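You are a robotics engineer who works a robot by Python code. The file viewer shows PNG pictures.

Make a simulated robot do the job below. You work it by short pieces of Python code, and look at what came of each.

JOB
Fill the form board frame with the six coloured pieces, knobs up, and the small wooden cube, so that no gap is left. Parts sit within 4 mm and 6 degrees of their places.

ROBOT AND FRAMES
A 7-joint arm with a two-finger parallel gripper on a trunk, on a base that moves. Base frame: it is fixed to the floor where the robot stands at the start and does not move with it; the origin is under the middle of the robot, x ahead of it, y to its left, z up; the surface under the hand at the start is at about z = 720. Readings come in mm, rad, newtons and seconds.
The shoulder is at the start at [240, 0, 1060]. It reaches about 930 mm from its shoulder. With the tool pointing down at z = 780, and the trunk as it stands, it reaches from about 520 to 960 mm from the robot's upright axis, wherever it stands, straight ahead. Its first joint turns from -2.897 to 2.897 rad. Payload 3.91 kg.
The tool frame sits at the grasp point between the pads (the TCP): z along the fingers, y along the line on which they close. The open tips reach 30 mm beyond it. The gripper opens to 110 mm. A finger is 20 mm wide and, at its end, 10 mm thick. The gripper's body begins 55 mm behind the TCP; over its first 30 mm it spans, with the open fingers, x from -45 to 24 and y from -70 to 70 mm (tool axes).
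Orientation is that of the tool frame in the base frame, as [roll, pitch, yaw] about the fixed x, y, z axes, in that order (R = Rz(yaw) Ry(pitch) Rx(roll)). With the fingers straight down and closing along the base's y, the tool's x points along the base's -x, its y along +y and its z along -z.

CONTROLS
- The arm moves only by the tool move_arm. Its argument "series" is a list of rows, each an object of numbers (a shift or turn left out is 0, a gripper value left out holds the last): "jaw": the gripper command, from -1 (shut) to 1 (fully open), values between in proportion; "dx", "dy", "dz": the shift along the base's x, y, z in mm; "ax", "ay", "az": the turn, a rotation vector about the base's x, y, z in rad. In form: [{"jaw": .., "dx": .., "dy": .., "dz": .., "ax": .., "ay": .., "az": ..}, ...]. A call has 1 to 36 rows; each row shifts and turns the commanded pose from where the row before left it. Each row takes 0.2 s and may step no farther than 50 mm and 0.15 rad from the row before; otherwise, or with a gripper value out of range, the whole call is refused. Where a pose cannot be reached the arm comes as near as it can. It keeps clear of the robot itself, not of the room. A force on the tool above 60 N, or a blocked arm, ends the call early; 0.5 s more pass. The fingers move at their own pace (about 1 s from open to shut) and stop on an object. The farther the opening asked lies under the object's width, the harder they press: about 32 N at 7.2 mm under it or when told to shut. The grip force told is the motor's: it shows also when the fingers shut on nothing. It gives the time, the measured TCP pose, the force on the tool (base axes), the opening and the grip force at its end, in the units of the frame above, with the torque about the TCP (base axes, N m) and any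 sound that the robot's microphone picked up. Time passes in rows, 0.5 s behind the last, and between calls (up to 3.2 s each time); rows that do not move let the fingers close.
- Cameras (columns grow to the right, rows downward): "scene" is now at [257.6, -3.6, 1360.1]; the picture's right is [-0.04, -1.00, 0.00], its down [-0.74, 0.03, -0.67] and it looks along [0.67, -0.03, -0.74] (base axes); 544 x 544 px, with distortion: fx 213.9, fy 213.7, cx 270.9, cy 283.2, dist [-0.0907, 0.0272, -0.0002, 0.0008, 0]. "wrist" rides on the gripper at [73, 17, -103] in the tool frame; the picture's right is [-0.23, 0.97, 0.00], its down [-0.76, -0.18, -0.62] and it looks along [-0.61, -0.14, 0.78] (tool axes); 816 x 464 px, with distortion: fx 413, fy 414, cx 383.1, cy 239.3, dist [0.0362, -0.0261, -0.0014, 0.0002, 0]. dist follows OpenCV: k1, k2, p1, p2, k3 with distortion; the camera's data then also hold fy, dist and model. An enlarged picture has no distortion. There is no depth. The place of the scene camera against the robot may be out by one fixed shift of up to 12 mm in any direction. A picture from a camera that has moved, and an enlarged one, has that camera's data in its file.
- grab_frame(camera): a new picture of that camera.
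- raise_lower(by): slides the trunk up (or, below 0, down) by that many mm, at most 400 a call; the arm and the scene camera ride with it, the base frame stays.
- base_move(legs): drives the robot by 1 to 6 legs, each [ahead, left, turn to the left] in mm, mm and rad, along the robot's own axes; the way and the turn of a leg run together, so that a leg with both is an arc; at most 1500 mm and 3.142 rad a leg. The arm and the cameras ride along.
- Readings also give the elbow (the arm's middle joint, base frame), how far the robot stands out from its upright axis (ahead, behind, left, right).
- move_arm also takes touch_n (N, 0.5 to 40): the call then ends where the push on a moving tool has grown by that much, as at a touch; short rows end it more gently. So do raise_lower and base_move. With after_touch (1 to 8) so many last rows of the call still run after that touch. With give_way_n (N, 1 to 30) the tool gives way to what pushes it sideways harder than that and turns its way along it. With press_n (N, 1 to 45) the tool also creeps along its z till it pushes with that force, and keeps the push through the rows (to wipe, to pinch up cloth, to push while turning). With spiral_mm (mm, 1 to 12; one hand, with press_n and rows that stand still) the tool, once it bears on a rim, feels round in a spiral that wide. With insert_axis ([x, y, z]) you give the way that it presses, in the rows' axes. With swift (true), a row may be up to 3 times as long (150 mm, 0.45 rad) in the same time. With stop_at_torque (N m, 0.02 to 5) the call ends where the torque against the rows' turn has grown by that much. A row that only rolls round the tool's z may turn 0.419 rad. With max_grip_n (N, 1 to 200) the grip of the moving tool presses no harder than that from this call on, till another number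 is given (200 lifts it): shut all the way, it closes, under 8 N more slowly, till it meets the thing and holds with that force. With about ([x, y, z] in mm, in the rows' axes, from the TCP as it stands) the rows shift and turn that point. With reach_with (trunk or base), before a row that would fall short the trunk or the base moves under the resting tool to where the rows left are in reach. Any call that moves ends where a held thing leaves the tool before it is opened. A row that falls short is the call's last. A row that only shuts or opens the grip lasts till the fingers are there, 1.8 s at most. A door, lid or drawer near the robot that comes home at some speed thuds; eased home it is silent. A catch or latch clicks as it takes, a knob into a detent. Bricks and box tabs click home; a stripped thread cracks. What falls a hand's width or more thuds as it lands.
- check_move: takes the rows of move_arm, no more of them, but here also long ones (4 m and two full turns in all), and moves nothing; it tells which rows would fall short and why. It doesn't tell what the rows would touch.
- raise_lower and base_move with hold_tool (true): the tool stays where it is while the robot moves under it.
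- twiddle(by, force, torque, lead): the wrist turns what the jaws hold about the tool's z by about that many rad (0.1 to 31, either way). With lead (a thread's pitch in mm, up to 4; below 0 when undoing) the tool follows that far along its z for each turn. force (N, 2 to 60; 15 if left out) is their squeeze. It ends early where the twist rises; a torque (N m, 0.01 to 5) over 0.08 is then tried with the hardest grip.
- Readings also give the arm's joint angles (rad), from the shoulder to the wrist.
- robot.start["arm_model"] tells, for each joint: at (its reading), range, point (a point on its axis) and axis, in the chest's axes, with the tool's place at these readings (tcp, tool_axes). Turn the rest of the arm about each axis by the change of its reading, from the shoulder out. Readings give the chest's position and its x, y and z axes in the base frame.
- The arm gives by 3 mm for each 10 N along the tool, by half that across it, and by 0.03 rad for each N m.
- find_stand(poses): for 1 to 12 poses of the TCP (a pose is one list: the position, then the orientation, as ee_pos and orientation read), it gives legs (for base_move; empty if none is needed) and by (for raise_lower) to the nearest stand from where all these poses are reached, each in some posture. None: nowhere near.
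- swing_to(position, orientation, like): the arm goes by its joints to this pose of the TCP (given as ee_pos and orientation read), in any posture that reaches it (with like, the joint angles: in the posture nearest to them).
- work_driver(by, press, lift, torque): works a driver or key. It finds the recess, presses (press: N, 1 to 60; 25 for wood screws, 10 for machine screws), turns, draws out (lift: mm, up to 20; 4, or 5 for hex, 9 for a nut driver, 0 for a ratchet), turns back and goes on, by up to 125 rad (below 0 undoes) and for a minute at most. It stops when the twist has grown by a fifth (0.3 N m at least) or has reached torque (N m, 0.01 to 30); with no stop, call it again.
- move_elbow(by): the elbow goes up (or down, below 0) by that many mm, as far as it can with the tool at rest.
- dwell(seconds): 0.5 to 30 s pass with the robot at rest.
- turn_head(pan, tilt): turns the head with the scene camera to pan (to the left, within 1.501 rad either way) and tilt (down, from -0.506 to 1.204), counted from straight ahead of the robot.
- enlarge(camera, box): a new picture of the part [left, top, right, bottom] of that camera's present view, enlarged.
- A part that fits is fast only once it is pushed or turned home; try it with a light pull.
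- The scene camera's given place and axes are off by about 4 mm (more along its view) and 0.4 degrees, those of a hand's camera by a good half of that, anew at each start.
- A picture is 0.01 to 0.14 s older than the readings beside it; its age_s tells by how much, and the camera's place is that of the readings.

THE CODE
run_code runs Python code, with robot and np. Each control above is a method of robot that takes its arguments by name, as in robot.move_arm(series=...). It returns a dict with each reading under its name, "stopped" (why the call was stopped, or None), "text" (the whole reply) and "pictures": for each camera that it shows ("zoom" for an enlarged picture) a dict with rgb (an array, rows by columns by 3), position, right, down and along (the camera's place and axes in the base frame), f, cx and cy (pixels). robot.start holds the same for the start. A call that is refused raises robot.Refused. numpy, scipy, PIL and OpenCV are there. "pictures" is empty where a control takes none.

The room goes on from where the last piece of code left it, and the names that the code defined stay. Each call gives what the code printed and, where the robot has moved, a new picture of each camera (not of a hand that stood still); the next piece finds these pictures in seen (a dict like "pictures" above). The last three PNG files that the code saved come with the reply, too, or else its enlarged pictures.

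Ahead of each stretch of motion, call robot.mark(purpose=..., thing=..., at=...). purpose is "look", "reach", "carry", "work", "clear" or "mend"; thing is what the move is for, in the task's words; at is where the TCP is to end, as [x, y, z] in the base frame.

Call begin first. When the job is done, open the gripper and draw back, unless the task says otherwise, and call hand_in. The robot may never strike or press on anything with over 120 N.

Request:
begin()

```text
The code runs in /workdir/runs/start0.
time_s: 0.0
ee_pos: [509.4, 150.6, 973.7]
orientation: [3.14, 0.001, 3.14]
contact_force: [0.0, 1.0, -0.3]
wrist_torque: [0.01, 0.02, 0.01]
finger_gap: 110.0
gripper_force: 0.0
joint angles: [0.593, 1.442, -1.112, 2.386, 1.826, -1.977, 1.815]
elbow: [555.2, -176.1, 1028.3]
trunk travel left (down, up): [-575.0, 107.0]
robot x, y, heading: [-3.0, 2.0, -0.007]
stands out: [620.0, 340.0, 340.0, 340.0]
chest position: [138.7, 0.4, 1060.0]
chest axes: [[1.0, 0.0, 0.0], [0.0, 1.0, 0.0], [0.0, 0.0, 1.0]]
head pan, tilt: [-0.04, 0.838]
at 0 s; pictures: scene, wrist
```

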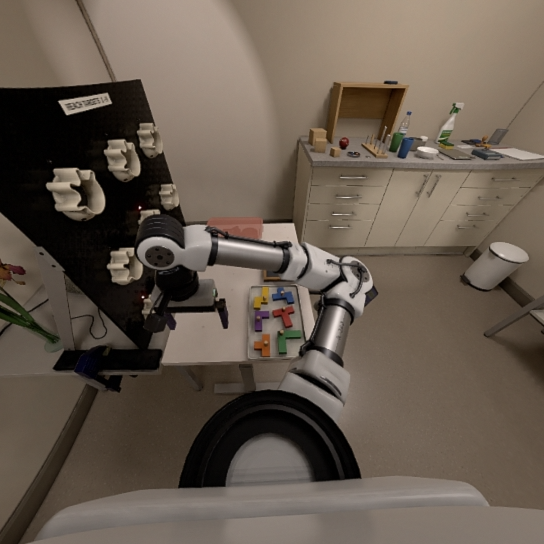

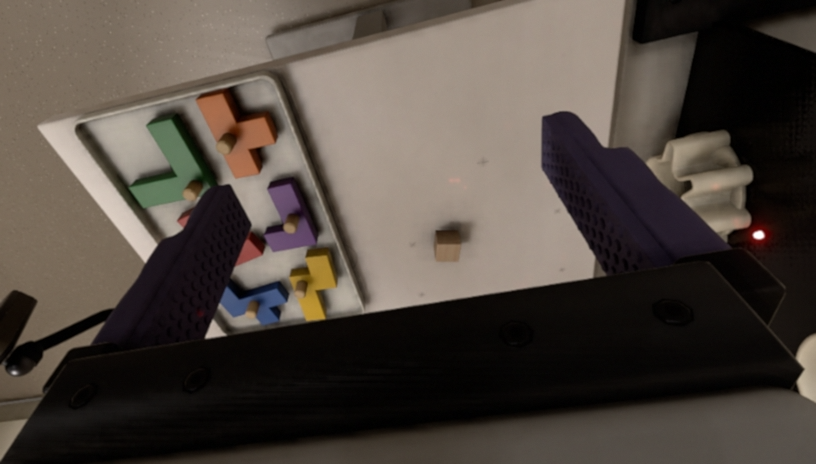

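```python
print(robot.start.keys())
for k,v in robot.start['pictures'].items():
    print(k,{a:(b if a!='rgb' else b.shape) for a,b in v.items()})
print(robot.start['arm_model'])
r=robot.enlarge(camera='scene',box=[230,265,330,365])
print({a:(b if a!='rgb' else b.shape) for a,b in r['pictures']['zoom'].items()})
z1=r['pictures']['zoom']
r=robot.enlarge(camera='scene',box=[150,200,330,380])
z2=r['pictures']['zoom']
print(r['text'])
```

```text
dict_keys(['stopped', 'text', 'time_s', 'ee_pos', 'orientation', 'contact_force', 'wrist_torque', 'finger_gap', 'gripper_force', 'joint angles', 'elbow', 'trunk travel left (down, up)', 'robot x, y, heading', 'stands out', 'chest position', 'chest axes', 'head pan, tilt', 'pictures', 'arm_model'])
scene {'position': array([ 257.6,   -3.6, 1360.1]), 'right': array([-0.0409, -0.9992,  0.    ]), 'down': array([-0.742 ,  0.0304, -0.6697]), 'along': array([ 0.6692, -0.0274, -0.7426]), 'f': 213.9, 'cx': 270.9, 'cy': 283.2, 'fy': 213.7, 'dist': array([-0.0907,  0.0272, -0.0002,  0.0008,  0.    ]), 'model': 'radial', 'age_s': 0.038, 'rgb': (544, 544, 3)}
wrist {'position': array([ 435.6,  168.3, 1077.9]), 'right': array([2.280e-01, 9.737e-01, 1.000e-04]), 'down': array([ 0.7612, -0.1783,  0.6235]), 'along': array([ 0.6071, -0.1421, -0.7817]), 'f': 413.0, 'cx': 383.1, 'cy': 239.3, 'fy': 414.0, 'dist': array([ 0.0362, -0.0261, -0.0014,  0.0002,  0.    ]), 'model': 'radial', 'age_s': 0.029, 'rgb': (464, 816, 3)}
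{'at': [0.59394, 1.44217, -1.11125, 2.38621, 1.82631, -1.97676, 1.81479], 'range': [[-2.86234, 2.86234], [-1.15192, 2.16421], [-2.56563, 2.56563], [0.03491, 2.56563], [-2.86234, 2.86234], [-2.00713, 2.00713], [-3.00197, 3.00197]], 'point': [[100.0, 0.0, 100.0], [100.0, 0.0, 0.0], [188.8, -59.9, -13.9], [415.2, -174.7, -30.7], [423.6, -67.2, 23.0], [369.3, 151.0, 119.7], [369.3, 151.0, 49.7]], 'axis': [[0.0, 0.0, -1.0], [-0.5597, -0.8287, 0.0], [0.8219, -0.5551, -0.1283], [-0.153, -0.4319, 0.8889], [-0.222, 0.8915, 0.3949], [0.9704, 0.2417, 0.0], [0.0, 0.0, -1.0]], 'slides': [False, False, False, False, False, False, False], 'tcp': [369.3, 151.0, -85.3], 'tool_axes': [[-1.0, 0.0, 0.0], [0.0, 1.0, 0.0], [0.0, 0.0, -1.0]]}
{'position': array([ 257.6,   -3.6, 1360.1]), 'right': array([-0.0409, -0.9992,  0.    ]), 'down': array([-0.742 ,  0.0304, -0.6697]), 'along': array([ 0.6692, -0.0274, -0.7426]), 'f': 1142.7, 'cx': 222.2, 'cy': 97.8, 'age_s': 0.038, 'rgb': (544, 544, 3)}
2.89 times; it has an f, cx and cy of its own
at 0 s; pictures: 002_zoom.png, 003_zoom.png
```

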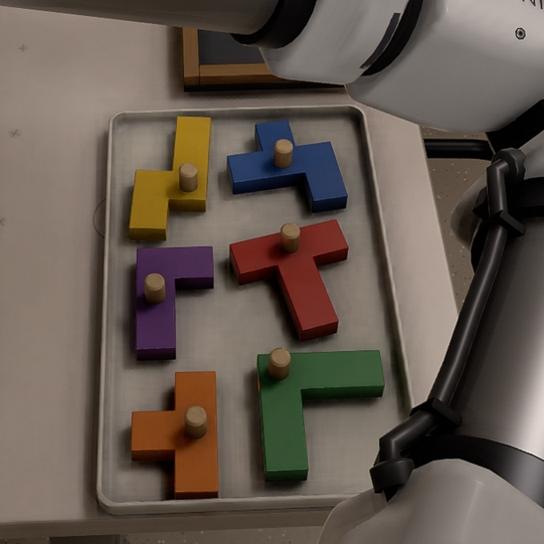

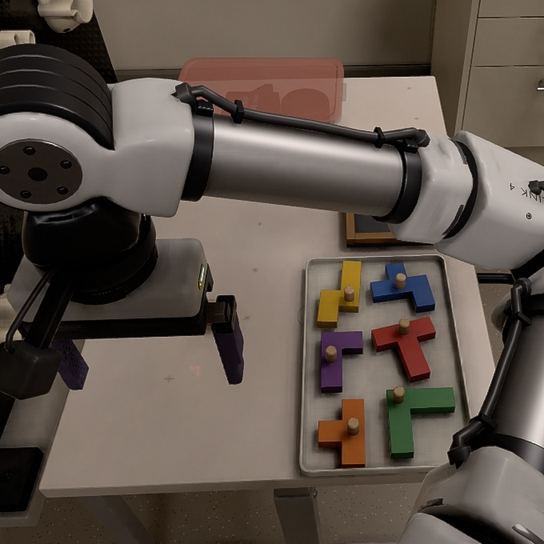

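```python
import cv2, numpy as np
from PIL import Image
from scipy.spatial.transform import Rotation as Rot
np.set_printoptions(precision=2,suppress=True,linewidth=160)
def Kof(p): return np.array([[p['f'],0,p['cx']],[0,p.get('fy',p['f']),p['cy']],[0,0,1.]])
def Dof(p): return np.array(p['dist'],float) if 'dist' in p and p['dist'] is not None else np.zeros(5)
def Rof(p):
    M=np.stack([p['right'],p['down'],p['along']],1).astype(float)
    U,_,Vt=np.linalg.svd(M); return U@Vt
def ray(p,uv):
    uv=np.array(uv,float).reshape(-1,1,2)
    n=cv2.undistortPoints(uv,Kof(p),Dof(p)).reshape(-1,2)
    d=np.c_[n,np.ones(len(n))]@Rof(p).T
    return d
def onz(p,uv,z):
    d=ray(p,uv); o=np.array(p['position'],float)
    t=(z-o[2])/d[:,2]
    return o+d*t[:,None]
def proj(p,P):
    P=np.array(P,float).reshape(-1,3)
    c=(P-p['position'])@Rof(p)
    uv,_=cv2.projectPoints(c,np.zeros(3),np.zeros(3),Kof(p),Dof(p))
    return uv.reshape(-1,2)
def ortho(p,z,x0,x1,y0,y1,s=3):
    # top view: rows = x from x1 down to x0, cols = y from y1 down to y0
    xs=x1-(np.arange(int((x1-x0)*s))+.5)/s; ys=y1-(np.arange(int((y1-y0)*s))+.5)/s
    X,Y=np.meshgrid(xs,ys,indexing='ij')
    uv=proj(p,np.c_[X.ravel(),Y.ravel(),np.full(X.size,z)]).reshape(*X.shape,2).astype(np.float32)
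    return cv2.remap(np.ascontiguousarray(p['rgb']),uv[...,0],uv[...,1],cv2.INTER_CUBIC)
def save(a,n): Image.fromarray(a).save(n)
w0=robot.start['pictures']['wrist']; s0=robot.start['pictures']['scene']
wz1=robot.enlarge(camera='wrist',box=[100,60,380,340])['pictures']['zoom']
wz2=robot.enlarge(camera='wrist',box=[400,200,500,290])['pictures']['zoom']
sz3=robot.enlarge(camera='scene',box=[240,240,330,330])['pictures']['zoom']
print(wz1['rgb'].shape,wz2['rgb'].shape)
print(onz(z1,[[184,88],[340,90],[112,110],[360,105],[100,510]],720))
print(onz(w0,[[448,250]],735))
```

```text
(459, 816, 3) (459, 816, 3)
[[ 845.61    1.39  720.  ]
 [ 838.7  -116.87  720.  ]
 [ 825.5    55.55  720.  ]
 [ 822.9  -130.19  720.  ]
 [ 521.58   55.2   720.  ]]
[[732.35 171.06 735.  ]]
at 0 s; pictures: 004_zoom.png, 005_zoom.png, 006_zoom.png
```

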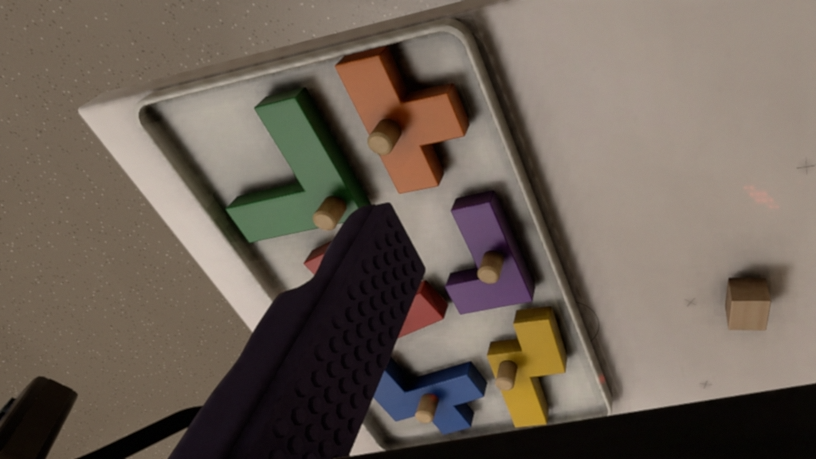

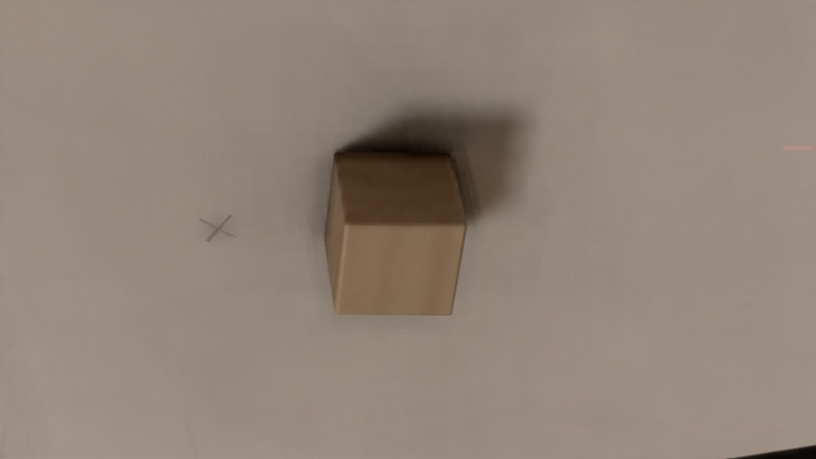

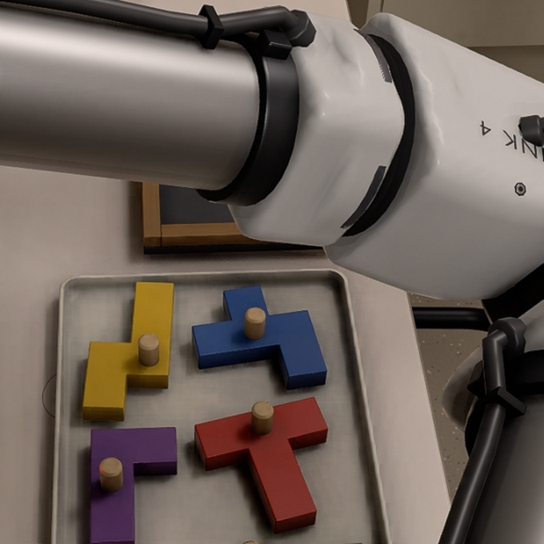

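```python
def tri(obs):
    A=np.zeros((3,3));b=np.zeros(3);L=[]
    for p,uv in obs:
        d=ray(p,[uv])[0]; d/=np.linalg.norm(d); M=np.eye(3)-np.outer(d,d)
        A+=M;b+=M@p['position'];L.append((M,p['position']))
    X=np.linalg.solve(A,b)
    return X,[round(float(np.linalg.norm(M@(X-o))),1) for M,o in L]
for n,a,b in [('orange knob',(196,415),(380,143)),('purple knob',(154,282),(487,275)),('green knob',(280,357),(324,220)),('yellow knob',(188,171),(505,383)),('blue knob',(283,146),(424,416)),
  ('orange far-left',(176,372),(438,186)),('orange far-right',(215,372),(398,193)),('purple far left',(137,248),(531,303)),('purple far right',(213,247),(459,314)),('green far right',(381,351),(249,243)),('yel far left',(178,117),(546,425))]:
    print(n,*tri([(z1,a),(wz1,b)]))
o1=ortho(z1,738,500,900,-150,80,3); o2=ortho(wz1,738,500,900,-150,80,3)
save(np.hstack([o1,o2]),'o.png')
```

```text
orange knob [561.03  -0.91 751.97] [0.5, 0.5]
purple knob [652.08  22.92 753.63] [0.7, 0.7]
green knob [595.61 -51.74 754.  ] [0.0, 0.0]
yellow knob [741.99   0.21 751.71] [1.6, 1.6]
blue knob [758.33 -65.7  754.6 ] [1.1, 1.1]
orange far-left [598.98  10.42 734.78] [0.2, 0.2]
orange far-right [597.34 -13.17 736.09] [0.3, 0.3]
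purple far left [690.22  34.91 737.12] [1.3, 1.3]
purple far right [690.18 -15.1  735.  ] [1.1, 1.1]
green far right [ 607.57 -115.28  737.06] [0.9, 0.9]
yel far left [804.35   6.88 737.32] [2.3, 2.3]
at 0 s; pictures: o.png
```

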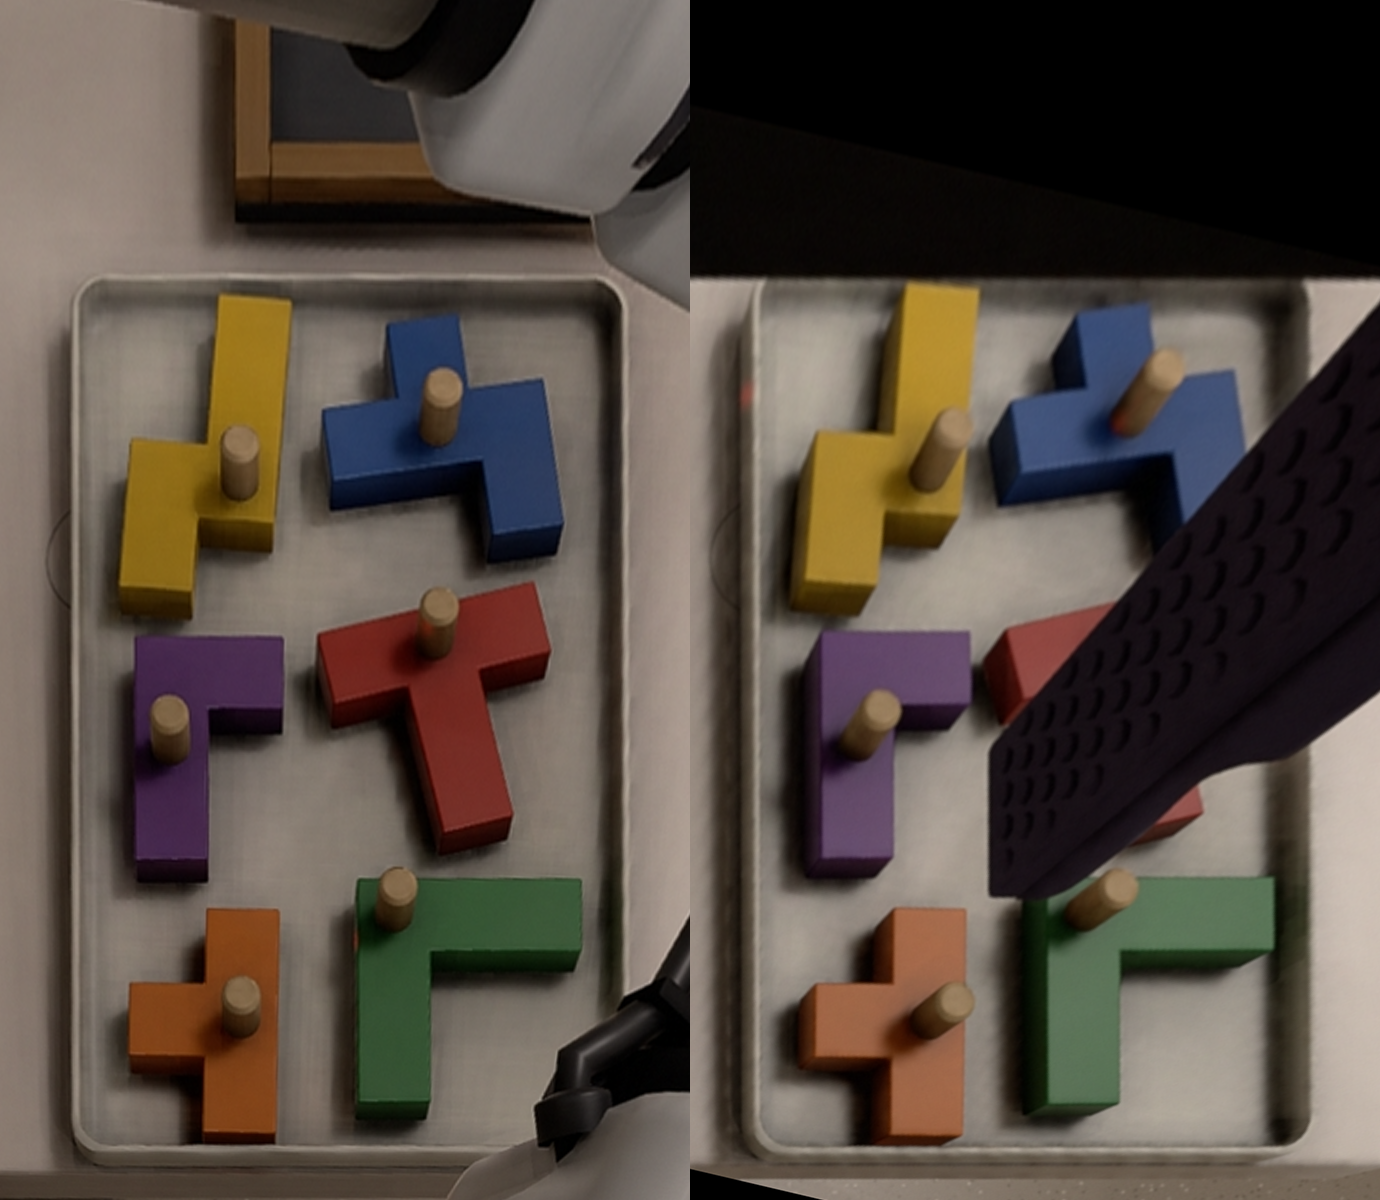

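```python
cur=np.array(robot.start['ee_pos'])
def chk(P,az=0):
    d=np.array(P)-cur
    r=robot.check_move(series=[dict(dx=d[0],dy=d[1],dz=d[2],az=az)])
    return r['text']
for P in [(560,0,760),(510,0,760),(490,0,760),(470,0,760),(490,0,820),(930,-70,760),(950,-70,760),(950,-120,760),(990,-120,760)]:
    print(P,chk(P))
o=[np.pi,0,np.pi]
r=robot.find_stand(poses=[[560,0,760]+o,[595,-52,760]+o,[990,-120,760]+o,[990,-20,800]+o,[732,171,760]+o])
print(r['text'])
print(onz(z2,[[346,245],[435,76],[495,375],[340,135],[430,135],[40,490],[430,478]],720))
```

```text
(560, 0, 760) every row is in reach
(510, 0, 760) every row is in reach
(490, 0, 760) would fall short: row 1 (row 1: joint 4 at its end (1 is at the shoulder); short by 132.0 mm and 0.0 rad; the last pose is in reach with the trunk moved by 50.0 mm; with reach_with the robot looks for a place from which the rows are in reach)
(470, 0, 760) would fall short: row 1 (row 1: joint 4 at its end (1 is at the shoulder); short by 159.0 mm and 0.0 rad; the last pose is in reach with the trunk moved by 100.0 mm; with reach_with the robot looks for a place from which the rows are in reach)
(490, 0, 820) would fall short: row 1 (row 1: joint 4 at its end (1 is at the shoulder); short by 98.0 mm and 0.0 rad; the last pose is in reach with the trunk moved by 100.0 mm; with reach_with the robot looks for a place from which the rows are in reach)
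(930, -70, 760) every row is in reach
(950, -70, 760) every row is in reach
(950, -120, 760) every row is in reach
(990, -120, 760) would fall short: row 1 (row 1: the arm is stretched; short by 45.0 mm and 0.0 rad; no clear posture reaches the last pose from here; it does with the base 100.0 mm ahead and 0.0 to the left; it does with the tool turned by [0.0, -0.524, 0.0] rad about the base axes; with reach_with the robot looks for a place from which the rows are in reach)
legs: [[225.0, -225.0, 0.0]]
by: 100.0
[[ 846.59    2.39  720.  ]
 [1269.02 -171.52  720.  ]
 [ 631.09 -169.55  720.  ]
 [1097.48    7.99  720.  ]
 [1091.3  -142.76  720.  ]
 [ 515.74  324.36  720.  ]
 [ 511.75  -79.58  720.  ]]
at 0 s; pictures: scene, wrist
```

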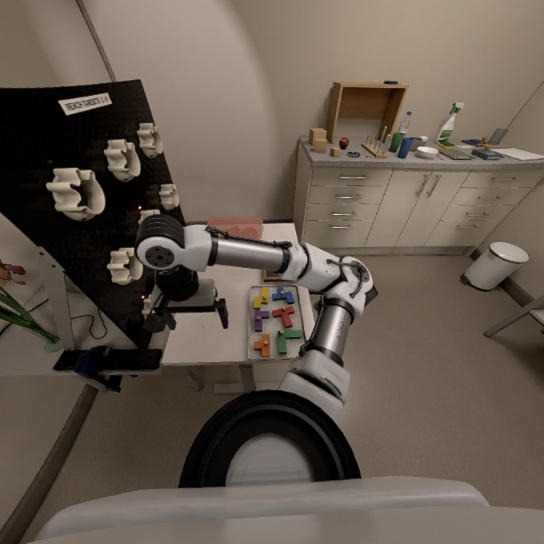

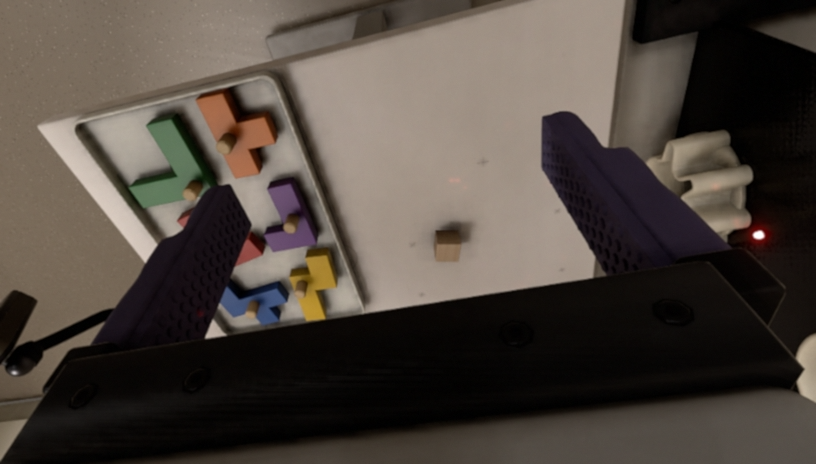

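```python
state=dict(robot.start)
def Rtool(r): return Rot.from_euler('xyz',r['orientation'])
R0=Rot.from_matrix(np.diag([-1.,1,-1]))
def Ryaw(a): return Rot.from_rotvec([0,0,a])*R0
def yawof(r):
    M=(Rtool(r)*R0.inv()).as_matrix(); return np.arctan2(M[1,0]-M[0,1],M[0,0]+M[1,1])
def jawv(mm): return mm/55.-1
def brief(r):
    print('t',r['time_s'],'pos',r['ee_pos'],'yaw %.2f deg'%np.degrees(yawof(r)),'ori',r['orientation'],'F',r['contact_force'],'T',r['wrist_torque'],'gap',r['finger_gap'],'grip',r['gripper_force'],'stop',r['stopped'])
    print('   q',r['joint angles'],'elbow',r['elbow'],'base',r['robot x, y, heading'],'trunk',r['trunk travel left (down, up)'])
def ease(n):
    t=np.linspace(0,1,n+1); 
    v=np.minimum(1,np.minimum((np.arange(n)+1)/2.5,(n-np.arange(n))/2.5)); s=np.r_[0,np.cumsum(v)]; return s/s[-1]
def line_rows(d,rv=(0,0,0),jaw=None,vmax=42,wmax=0.14):
    d=np.array(d,float); rv=np.array(rv,float)
    for n in range(1,37):
        s=np.diff(ease(n))
        if s.max()*np.linalg.norm(d)<=vmax and s.max()*np.linalg.norm(rv)<=wmax: break
    rows=[]
    for k in s:
        row=dict(dx=d[0]*k,dy=d[1]*k,dz=d[2]*k,ax=rv[0]*k,ay=rv[1]*k,az=rv[2]*k)
        if jaw is not None: row['jaw']=jaw
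        rows.append({a:float(b) for a,b in row.items()})
    return rows
tgt=np.array([750,-45,965.])
rows=line_rows(tgt-np.array(state['ee_pos']))
print(len(rows),robot.check_move(series=rows)['text'])
robot.mark(purpose='reach',thing='blue piece',at=tgt.tolist())
state=robot.move_arm(series=rows); brief(state); print(state['text'])
```

```text
9 every row is in reach
t 2.3 pos [750.8, -44.5, 965.9] yaw -0.09 deg ori [3.138, 0.0, 3.14] F [0.4, -0.9, 0.3] T [-0.02, 0.01, -0.02] gap 110.0 grip 0.1 stop None
   q [0.953, 1.684, -1.391, 1.716, 1.714, -1.731, 0.784] elbow [477.7, -269.3, 1108.8] base [-3.0, 2.0, -0.007] trunk [-575.0, 107.0]
time_s: 2.3
ee_pos: [750.8, -44.5, 965.9]
orientation: [3.138, 0.0, 3.14]
contact_force: [0.4, -0.9, 0.3]
wrist_torque: [-0.02, 0.01, -0.02]
finger_gap: 110.0
gripper_force: 0.1
joint angles: [0.953, 1.684, -1.391, 1.716, 1.714, -1.731, 0.784]
elbow: [477.7, -269.3, 1108.8]
joints allow a turn about the tool's z of: [2.269, -3.665]
trunk travel left (down, up): [-575.0, 107.0]
robot x, y, heading: [-3.0, 2.0, -0.007]
stands out: [802.0, 340.0, 340.0, 340.0]
chest position: [139.2, 0.1, 1063.2]
chest axes: [[1.0, 0.0, -0.0001], [0.0, 1.0, 0.0], [0.0001, 0.0, 1.0]]
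head pan, tilt: [-0.04, 0.838]
at 2 s; pictures: scene, wrist
```

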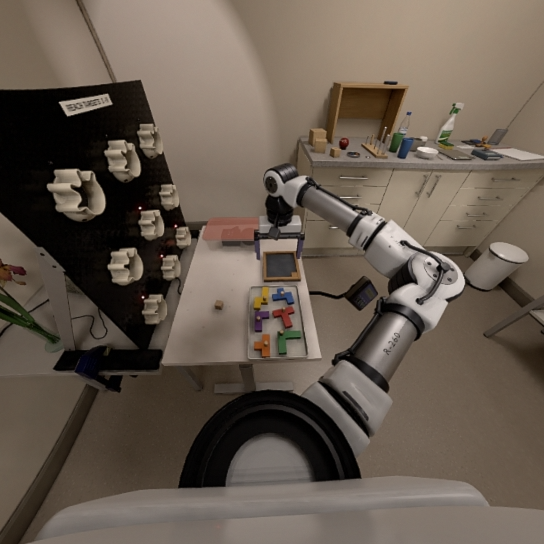

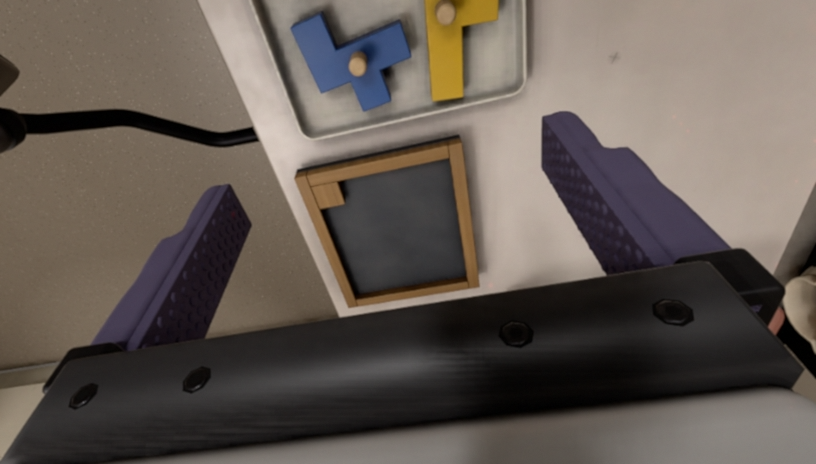

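```python
s1=seen['scene']; w1=seen['wrist']
sF=robot.enlarge(camera='scene',box=[240,235,330,325])['pictures']['zoom']
wF=robot.enlarge(camera='wrist',box=[250,125,520,320])['pictures']['zoom']
sC=robot.enlarge(camera='scene',box=[175,260,265,350])['pictures']['zoom']
wP=robot.enlarge(camera='wrist',box=[270,0,540,150])['pictures']['zoom']
sT=robot.enlarge(camera='scene',box=[232,275,322,365])['pictures']['zoom']
save(sF['rgb'],'sF.png'); save(wF['rgb'],'wF.png')
o1=ortho(sF,738,820,1060,-160,20,4); o2=ortho(wF,738,820,1060,-160,20,4)
save(np.hstack([o1,o2]),'o.png')
print(tri([(s1,(343,296)),(w1,(10,128)),(w0,(22,358))]))
print(tri([(s1,(311,293)),(w1,(255,135))]))
```

```text
(array([ 715.23, -281.42,  805.61]), [22.5, 19.2, 9.4])
(array([ 826.27, -198.39,  661.5 ]), [1.1, 1.1])
at 2 s; pictures: sF.png, wF.png, o.png
```

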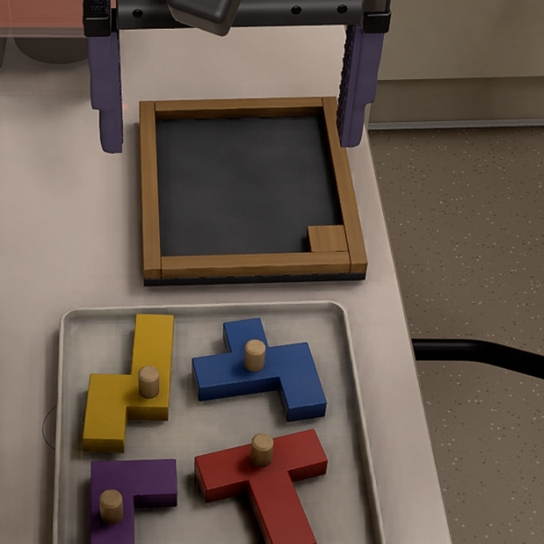

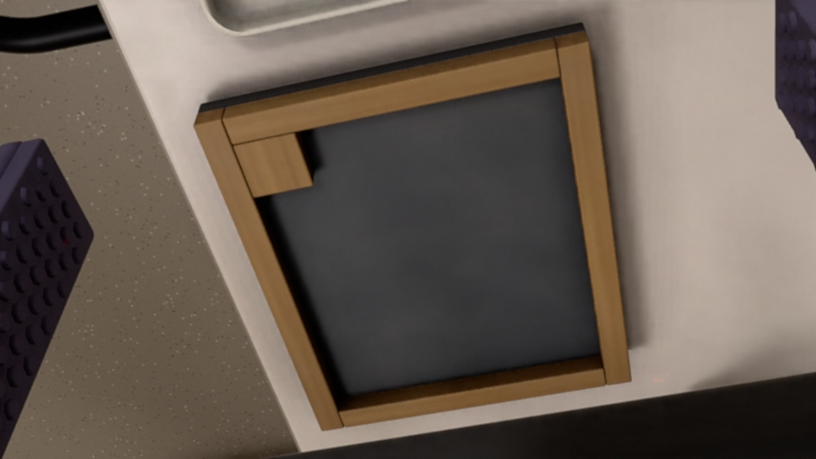

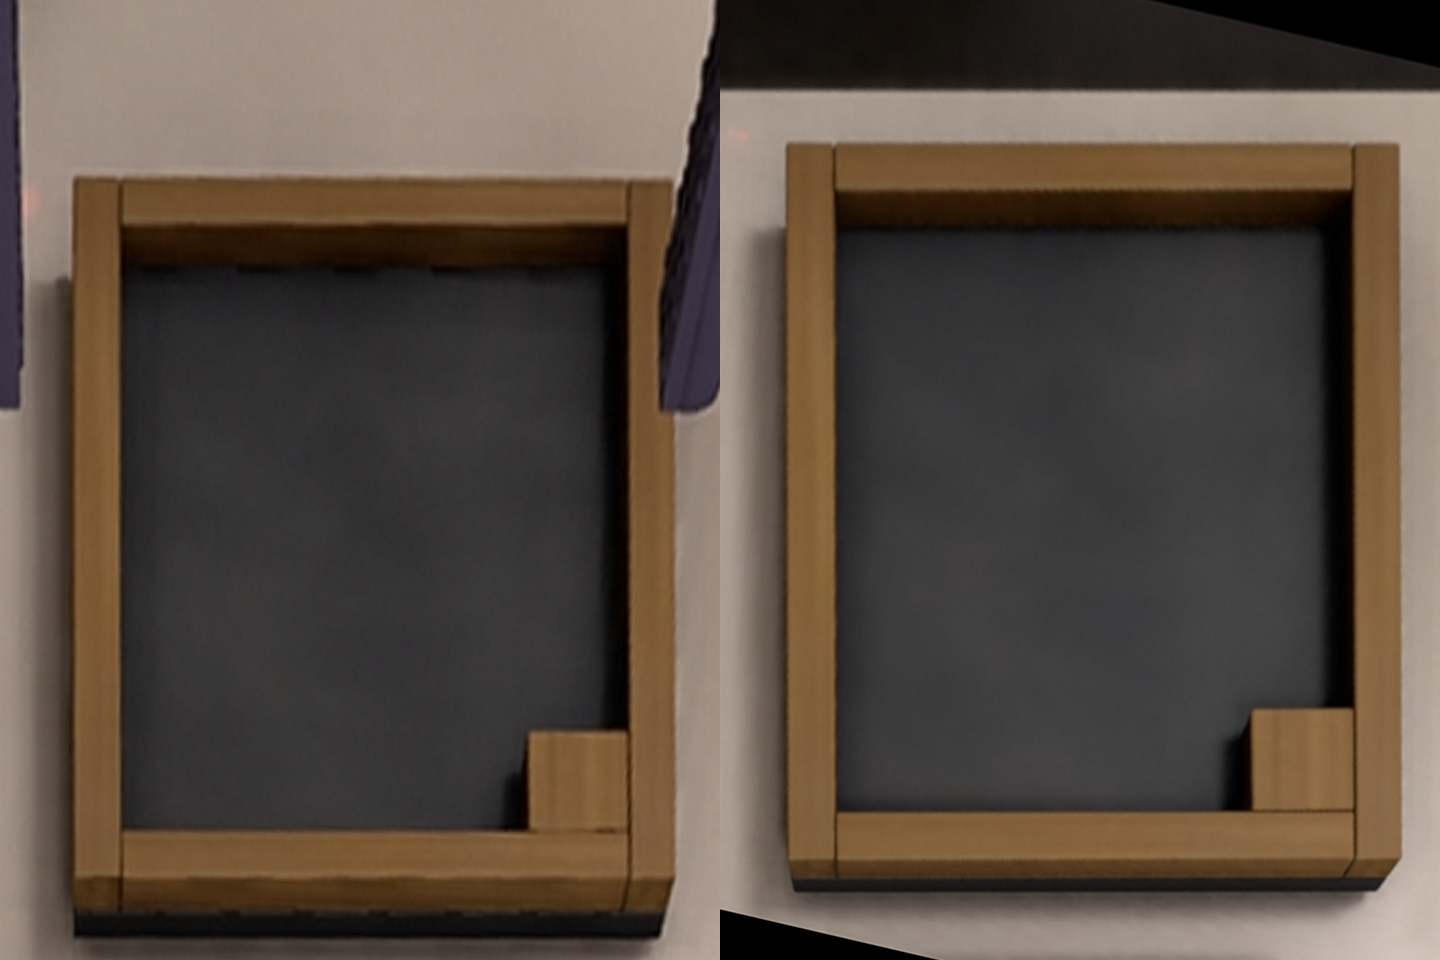

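```python
SH={'yellow':[(0,0),(1,0),(2,0),(0,1),(-1,1)],'blue':[(0,0),(1,0),(0,1),(0,-1),(-1,-1)],'red':[(0,0),(0,1),(0,-1),(-1,0),(-2,0)],
'green':[(0,0),(0,-1),(0,-2),(-1,0),(-2,0)],'purple':[(0,0),(1,0),(1,-1),(-1,0)],'orange':[(0,0),(1,0),(-1,0),(0,1)],'cube':[(0,0)]}
def rot(c,k):
    for _ in range(k%4): c=[(-b,a) for a,b in c]
    return c
free={(i,j) for i in range(6) for j in range(5)}-{(0,0)}
sols=[]
def rec(fr,left,acc):
    if not fr: sols.append(dict(acc)); return
    c=min(fr)
    for n in left:
        for k in range(1 if n=='cube' else 4):
            cs=rot(SH[n],k); m=min(cs); o=(c[0]-m[0],c[1]-m[1])
            S={(a+o[0],b+o[1]) for a,b in cs}
            if S<=fr: rec(fr-S,[x for x in left if x!=n],acc+[(n,(k,o))])
rec(free,list(SH),[])
print(len(sols))
for s in sols:
    g=[['#']*5 for _ in range(6)]
    for n,(k,o) in s.items():
        for a,b in rot(SH[n],k): g[a+o[0]][b+o[1]]=n[0].upper() if (a,b)==(0,0) else n[0]
    print(s); print('\n'.join(' '.join(r[::-1]) for r in g[::-1]))
```

```text
1
{'blue': (2, (1, 1)), 'green': (1, (0, 4)), 'yellow': (2, (3, 3)), 'purple': (2, (3, 0)), 'red': (0, (5, 1)), 'orange': (2, (4, 4)), 'cube': (0, (5, 3))}
o C r R r
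O o y r p
o Y y r P
g y b p p
g y b B b
G g g b #
at 2 s; pictures: none, as the robot has not moved
```

```python
SOL=sols[0]
def zoom(cam,box): return robot.enlarge(camera=cam,box=[int(round(b)) for b in box])['pictures']['zoom']
wB=zoom('wrist',[270,10,440,115]); wY=zoom('wrist',[390,0,570,105]); wK=zoom('wrist',[285,155,405,225])
save(wB['rgb'],'a.png'); save(wY['rgb'],'b.png'); save(wK['rgb'],'c.png')
for p in (w1,wF,wB,sF): print({a:b for a,b in p.items() if a!='rgb'})
```

```text
{'position': array([ 677.3,  -28.3, 1069.5]), 'right': array([0.23, 0.97, 0.  ]), 'down': array([ 0.76, -0.18,  0.62]), 'along': array([ 0.6 , -0.14, -0.78]), 'f': 413.0, 'cx': 383.1, 'cy': 239.3, 'fy': 414.0, 'dist': array([ 0.04, -0.03, -0.  ,  0.  ,  0.  ]), 'model': 'radial', 'age_s': 0.024}
{'position': array([ 677.3,  -28.3, 1069.5]), 'right': array([0.23, 0.97, 0.  ]), 'down': array([ 0.76, -0.18,  0.62]), 'along': array([ 0.6 , -0.14, -0.78]), 'f': 977.0, 'cx': 403.4, 'cy': 268.7, 'age_s': 0.024}
{'position': array([ 677.3,  -28.3, 1069.5]), 'right': array([0.23, 0.97, 0.  ]), 'down': array([ 0.76, -0.18,  0.62]), 'along': array([ 0.6 , -0.14, -0.78]), 'f': 1838.8, 'cx': 532.1, 'cy': 1007.4, 'age_s': 0.024}
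{'position': array([ 257.7,   -3.7, 1361.8]), 'right': array([-0.04, -1.  ,  0.  ]), 'down': array([-0.74,  0.03, -0.67]), 'along': array([ 0.67, -0.03, -0.74]), 'f': 1278.8, 'cx': 186.6, 'cy': 291.3, 'age_s': 0.034}
at 2 s; pictures: a.png, b.png, c.png
```

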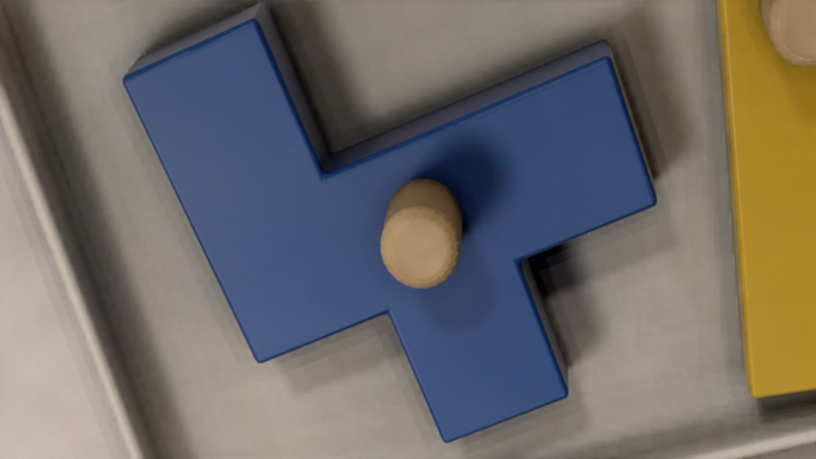

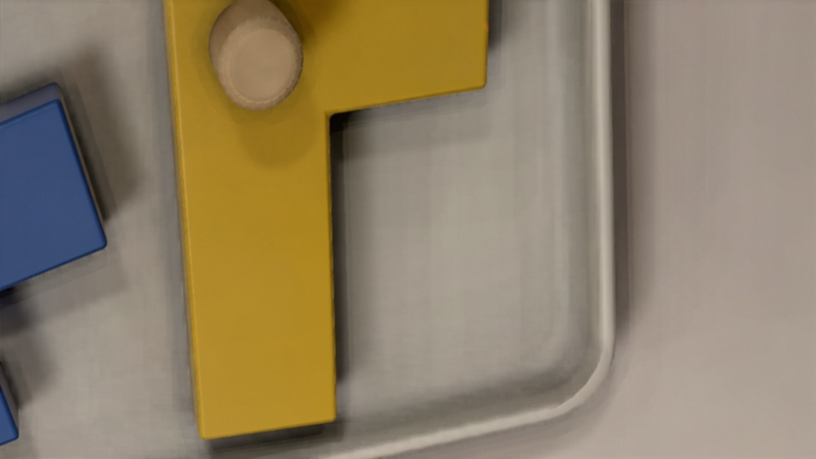

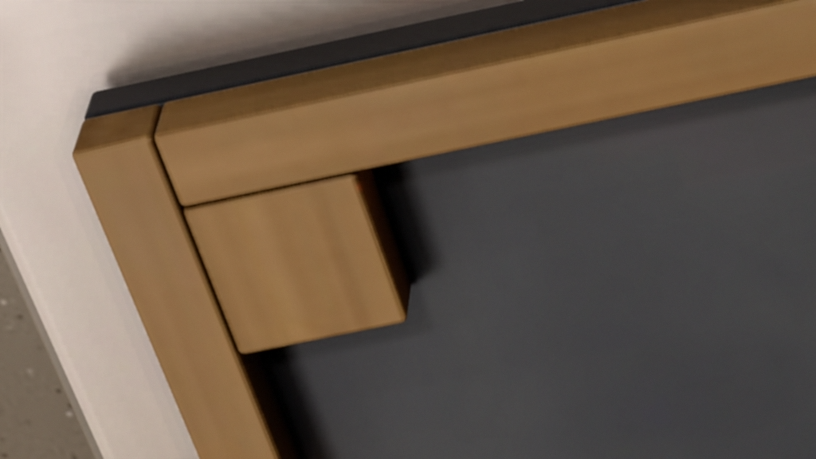

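```python
from scipy.optimize import least_squares
from scipy.ndimage import map_coordinates, gaussian_filter1d, gaussian_filter
def outline(cells):
    # ccw corner list of a polyomino, in cell units about the cell (0,0) centre
    E={}
    S=set(cells)
    for a,b in cells:
        if (a,b-1) not in S: E[(a-.5,b-.5)]=(a+.5,b-.5)
        if (a+1,b) not in S: E[(a+.5,b-.5)]=(a+.5,b+.5)
        if (a,b+1) not in S: E[(a+.5,b+.5)]=(a-.5,b+.5)
        if (a-1,b) not in S: E[(a-.5,b+.5)]=(a-.5,b-.5)
    p=min(E); L=[p]
    while E[L[-1]]!=p: L.append(E[L[-1]])
    L=np.array(L); d0=L-np.roll(L,1,0); d1=np.roll(L,-1,0)-L
    k=np.abs(d0[:,0]*d1[:,1]-d0[:,1]*d1[:,0])>.5
    n=np.c_[d0[:,1],-d0[:,0]]+np.c_[d1[:,1],-d1[:,0]]
    return L[k],n[k]
OUT={n:outline(c) for n,c in SH.items()}
def R2(t): return np.array([[np.cos(t),-np.sin(t)],[np.sin(t),np.cos(t)]])
def poly(n,pitch=25.,inset=.4):
    L,N=OUT[n]; return L*pitch-N*inset
def place2(P,x,y,t): return P@R2(t).T+[x,y]
def edge_meas(p,A,B,rng=2.5,step=1.0,end=2.5,ndir=None,minG=4):
    # A,B 3D ends; returns sub-pixel edge points found near the projected segment
    A=np.array(A,float);B=np.array(B,float);Ln=np.linalg.norm(B-A);u=(B-A)/Ln
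    n=np.cross(u,[0,0,1.]) if ndir is None else np.array(ndir,float)
    ts=np.arange(end,Ln-end+1e-6,step); ss=np.arange(-rng,rng+1e-6,0.05)
    P=A+ts[:,None,None]*u+ss[None,:,None]*n
    uv=proj(p,P.reshape(-1,3)).reshape(len(ts),len(ss),2)
    H,W=p['rgb'].shape[:2]
    ok=(uv[...,0].min(1)>1)&(uv[...,0].max(1)<W-2)&(uv[...,1].min(1)>1)&(uv[...,1].max(1)<H-2)
    if '_f' not in p: p['_f']=gaussian_filter(p['rgb'].astype(float),(0.8,0.8,0))
    prof=np.stack([map_coordinates(p['_f'][...,c],[uv[...,1],uv[...,0]],order=1,mode='nearest') for c in range(3)],-1)
    pxmm=np.linalg.norm(uv[:,-1]-uv[:,0],axis=1).mean()/(2*rng)
    g=gaussian_filter1d(prof,max(1.0/pxmm/0.05*0.7,1.5),axis=1,order=1,mode='nearest')/0.05/pxmm
    G=np.linalg.norm(g,axis=2); k=G.argmax(1); out=[]
    for i in range(len(ts)):
        if ok[i] and 1<k[i]<len(ss)-2 and G[i,k[i]]>minG/2: out.append((ts[i]/Ln,ss[k[i]],*uv[i,k[i]],G[i,k[i]]))
    return np.array(out).reshape(-1,5)
def draw(p,polys,name=None,pts=None,k=2):
    im=cv2.resize(np.ascontiguousarray(p['rgb']),None,fx=k,fy=k,interpolation=cv2.INTER_CUBIC)
    for P in polys:
        P=np.array(P); Q=np.concatenate([np.linspace(P[i],P[(i+1)%len(P)],8) for i in range(len(P))])
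        uv=(proj(p,Q)+.5)*k-.5
        cv2.polylines(im,[np.round(uv*16).astype(np.int32)],True,(0,255,255),1,cv2.LINE_AA,4)
    if pts is not None:
        for q in pts: cv2.circle(im,(int(round((q[0]+.5)*k-.5)),int(round((q[1]+.5)*k-.5))),1,(255,0,255),-1)
    if name: save(im,name)
    return im
def z3(P,z): return np.c_[P,np.full(len(P),z)]
def fit_piece(ps,n,x0,z,pitch=25.,inset=.4,free=False,rngs=(3,1.2,0.8),verbose=False):
    x=np.array(list(x0)+([pitch,inset] if free else []),float)
    def pl(x): return place2(poly(n,*(x[3:5] if free else (pitch,inset))),*x[:3])
    for rng in rngs:
        P=pl(x); obs=[];pts=[]
        for p in ps:
            for i in range(len(P)):
                m=edge_meas(p,[*P[i],z],[*P[(i+1)%len(P)],z],rng)
                if len(m): obs.append((i,onz(p,m[:,2:4],z)[:,:2])); pts+=list(m[:,2:4])
        def res(x,sep=False):
            P=pl(x);r=[]
            for i,Q in obs:
                u=P[(i+1)%len(P)]-P[i];u/=np.linalg.norm(u); r.append((Q-P[i])@[u[1],-u[0]])
            return r if sep else np.concatenate(r)
        x=least_squares(res,x,loss='cauchy',f_scale=0.2).x
    if verbose: print([(i,len(r),round(float(np.median(r)),2)) for (i,_),r in zip(obs,res(x,True))])
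    return x,z3(pl(x),z),pts
x,P,pts=fit_piece([wB],'blue',[759,-66,np.radians(6)],737,free=True,verbose=True); print(x,np.degrees(x[2])); draw(wB,[P],'a.png',pts)
G0={'yellow':(741.5,1,-3),'blue':(759,-66,6),'red':(686,-66,13),'green':(595,-52,0),'purple':(652,23,0),'orange':(560,-1,-1)}
PP=[];pt=[]
for n,g in G0.items():
    x,P,pts=fit_piece([sT],n,[g[0],g[1],np.radians(g[2])],737,free=True,verbose=True); print(n,x,np.degrees(x[2])); PP.append(P); pt+=pts
draw(sT,PP,'b.png',pt)
# frame lines
for p,off in ((wF,(857.3,1012.5,-138.3,-8.8)),(sF,(852.5,1004,-136.8,-10.3))):
    xa,xb,ya,yb=off; z=738
    segs={'near in':([xa,ya+28],[xa,yb]),'far in':([xb,ya],[xb,yb]),'right in':([xa+28,ya],[xb,ya]),'left in':([xa,yb],[xb,yb]),'near out':([xa-12,ya],[xa-12,yb]),'far out':([xb+12,ya],[xb+12,yb]),'right out':([xa,ya-12],[xb,ya-12]),'left out':([xa,yb+12],[xb,yb+12]),'blk x':([xa+25,ya],[xa+25,ya+25]),'blk y':([xa,ya+25],[xa+25,ya+25])}
    for k,(a,b) in segs.items():
        m=edge_meas(p,[*a,z],[*b,z],1.8,minG=2); Q=onz(p,m[:,2:4],z); ax=0 if a[0]==b[0] else 1
        c=np.polyfit(Q[:,1-ax]-Q[:,1-ax].mean(),Q[:,ax],1); print(k,len(m),'%.2f slope %.2f deg sd %.2f'%(np.median(Q[:,ax]),np.degrees(c[0]),np.std(Q[:,ax])))
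```

```text
[(0, 46, -0.04), (1, 21, 0.05), (2, 21, 0.01), (3, 20, -0.0), (4, 21, -0.04), (5, 21, 0.05), (6, 20, 0.0), (7, 47, 0.02), (8, 21, -0.09), (9, 20, 0.57)]
[761.   -66.26   0.14  25.77   0.74] 8.059912401695165
[(0, 21, 0.01), (1, 21, 0.04), (2, 70, -0.01), (3, 20, -0.01), (4, 46, -0.05), (5, 21, -0.0), (6, 45, 0.04), (7, 20, -0.06)]
yellow [739.29  -0.2   -0.08  25.14   0.43] -4.785905643595953
[(0, 45, -0.06), (1, 21, 0.04), (2, 21, -0.12), (3, 20, 0.12), (4, 21, -0.09), (5, 21, 0.07), (6, 20, -0.13), (7, 46, 0.06), (8, 21, -0.05), (9, 20, 0.05)]
blue [757.42 -66.5    0.14  25.21   0.57] 7.931127995998036
[(0, 46, -0.04), (1, 21, 0.07), (2, 19, -0.04), (3, 64, 0.07), (4, 19, -0.13), (5, 21, 0.06), (6, 46, -0.08), (7, 19, 0.11)]
red [686.43 -65.34   0.24  25.2    0.62] 13.645900285028244
[(0, 46, -0.05), (1, 46, 0.06), (2, 20, 0.03), (3, 63, 0.05), (4, 70, -0.05), (5, 20, -0.05)]
green [595.51 -52.01   0.    25.24   0.61] 0.08323161703225772
[(0, 46, 0.04), (1, 21, -0.06), (2, 20, 0.01), (3, 45, -0.05), (4, 70, 0.0), (5, 20, -0.01)]
purple [651.19  22.43   0.    25.1    0.37] 0.12152371532076059
[(0, 70, 0.03), (1, 20, -0.04), (2, 21, -0.01), (3, 21, -0.01), (4, 20, -0.06), (5, 21, -0.15), (6, 21, 0.05), (7, 20, 0.03)]
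orange [560.09  -0.72  -0.02  25.19   0.37] -0.9679963226643958
near in 97 856.90 slope -0.07 deg sd 0.05
far in 125 1012.45 slope -0.11 deg sd 0.09
right in 123 -138.55 slope 0.19 deg sd 0.12
left in 151 -8.70 slope 0.09 deg sd 0.09
near out 125 845.15 slope -0.22 deg sd 0.15
far out 125 1024.25 slope 0.01 deg sd 0.03
right out 151 -150.20 slope 0.17 deg sd 0.14
left out 151 3.05 slope 0.16 deg sd 0.17
blk x 21 882.70 slope -0.76 deg sd 0.09
blk y 21 -113.00 slope 0.85 deg sd 0.10
near in 94 852.15 slope 0.09 deg sd 0.06
far in 122 1003.87 slope -0.04 deg sd 0.12
right in 119 -137.30 slope 0.13 deg sd 0.09
left in 147 -9.95 slope 0.07 deg sd 0.07
near out 122 840.50 slope -0.07 deg sd 0.16
far out 122 1015.65 slope 0.12 deg sd 0.09
right out 147 -148.80 slope 0.13 deg sd 0.61
left out 147 1.30 slope 0.11 deg sd 0.20
blk x 21 877.15 slope -0.13 deg sd 0.05
blk y 21 -112.20 slope -0.31 deg sd 0.07
at 2 s; pictures: a.png, b.png
```

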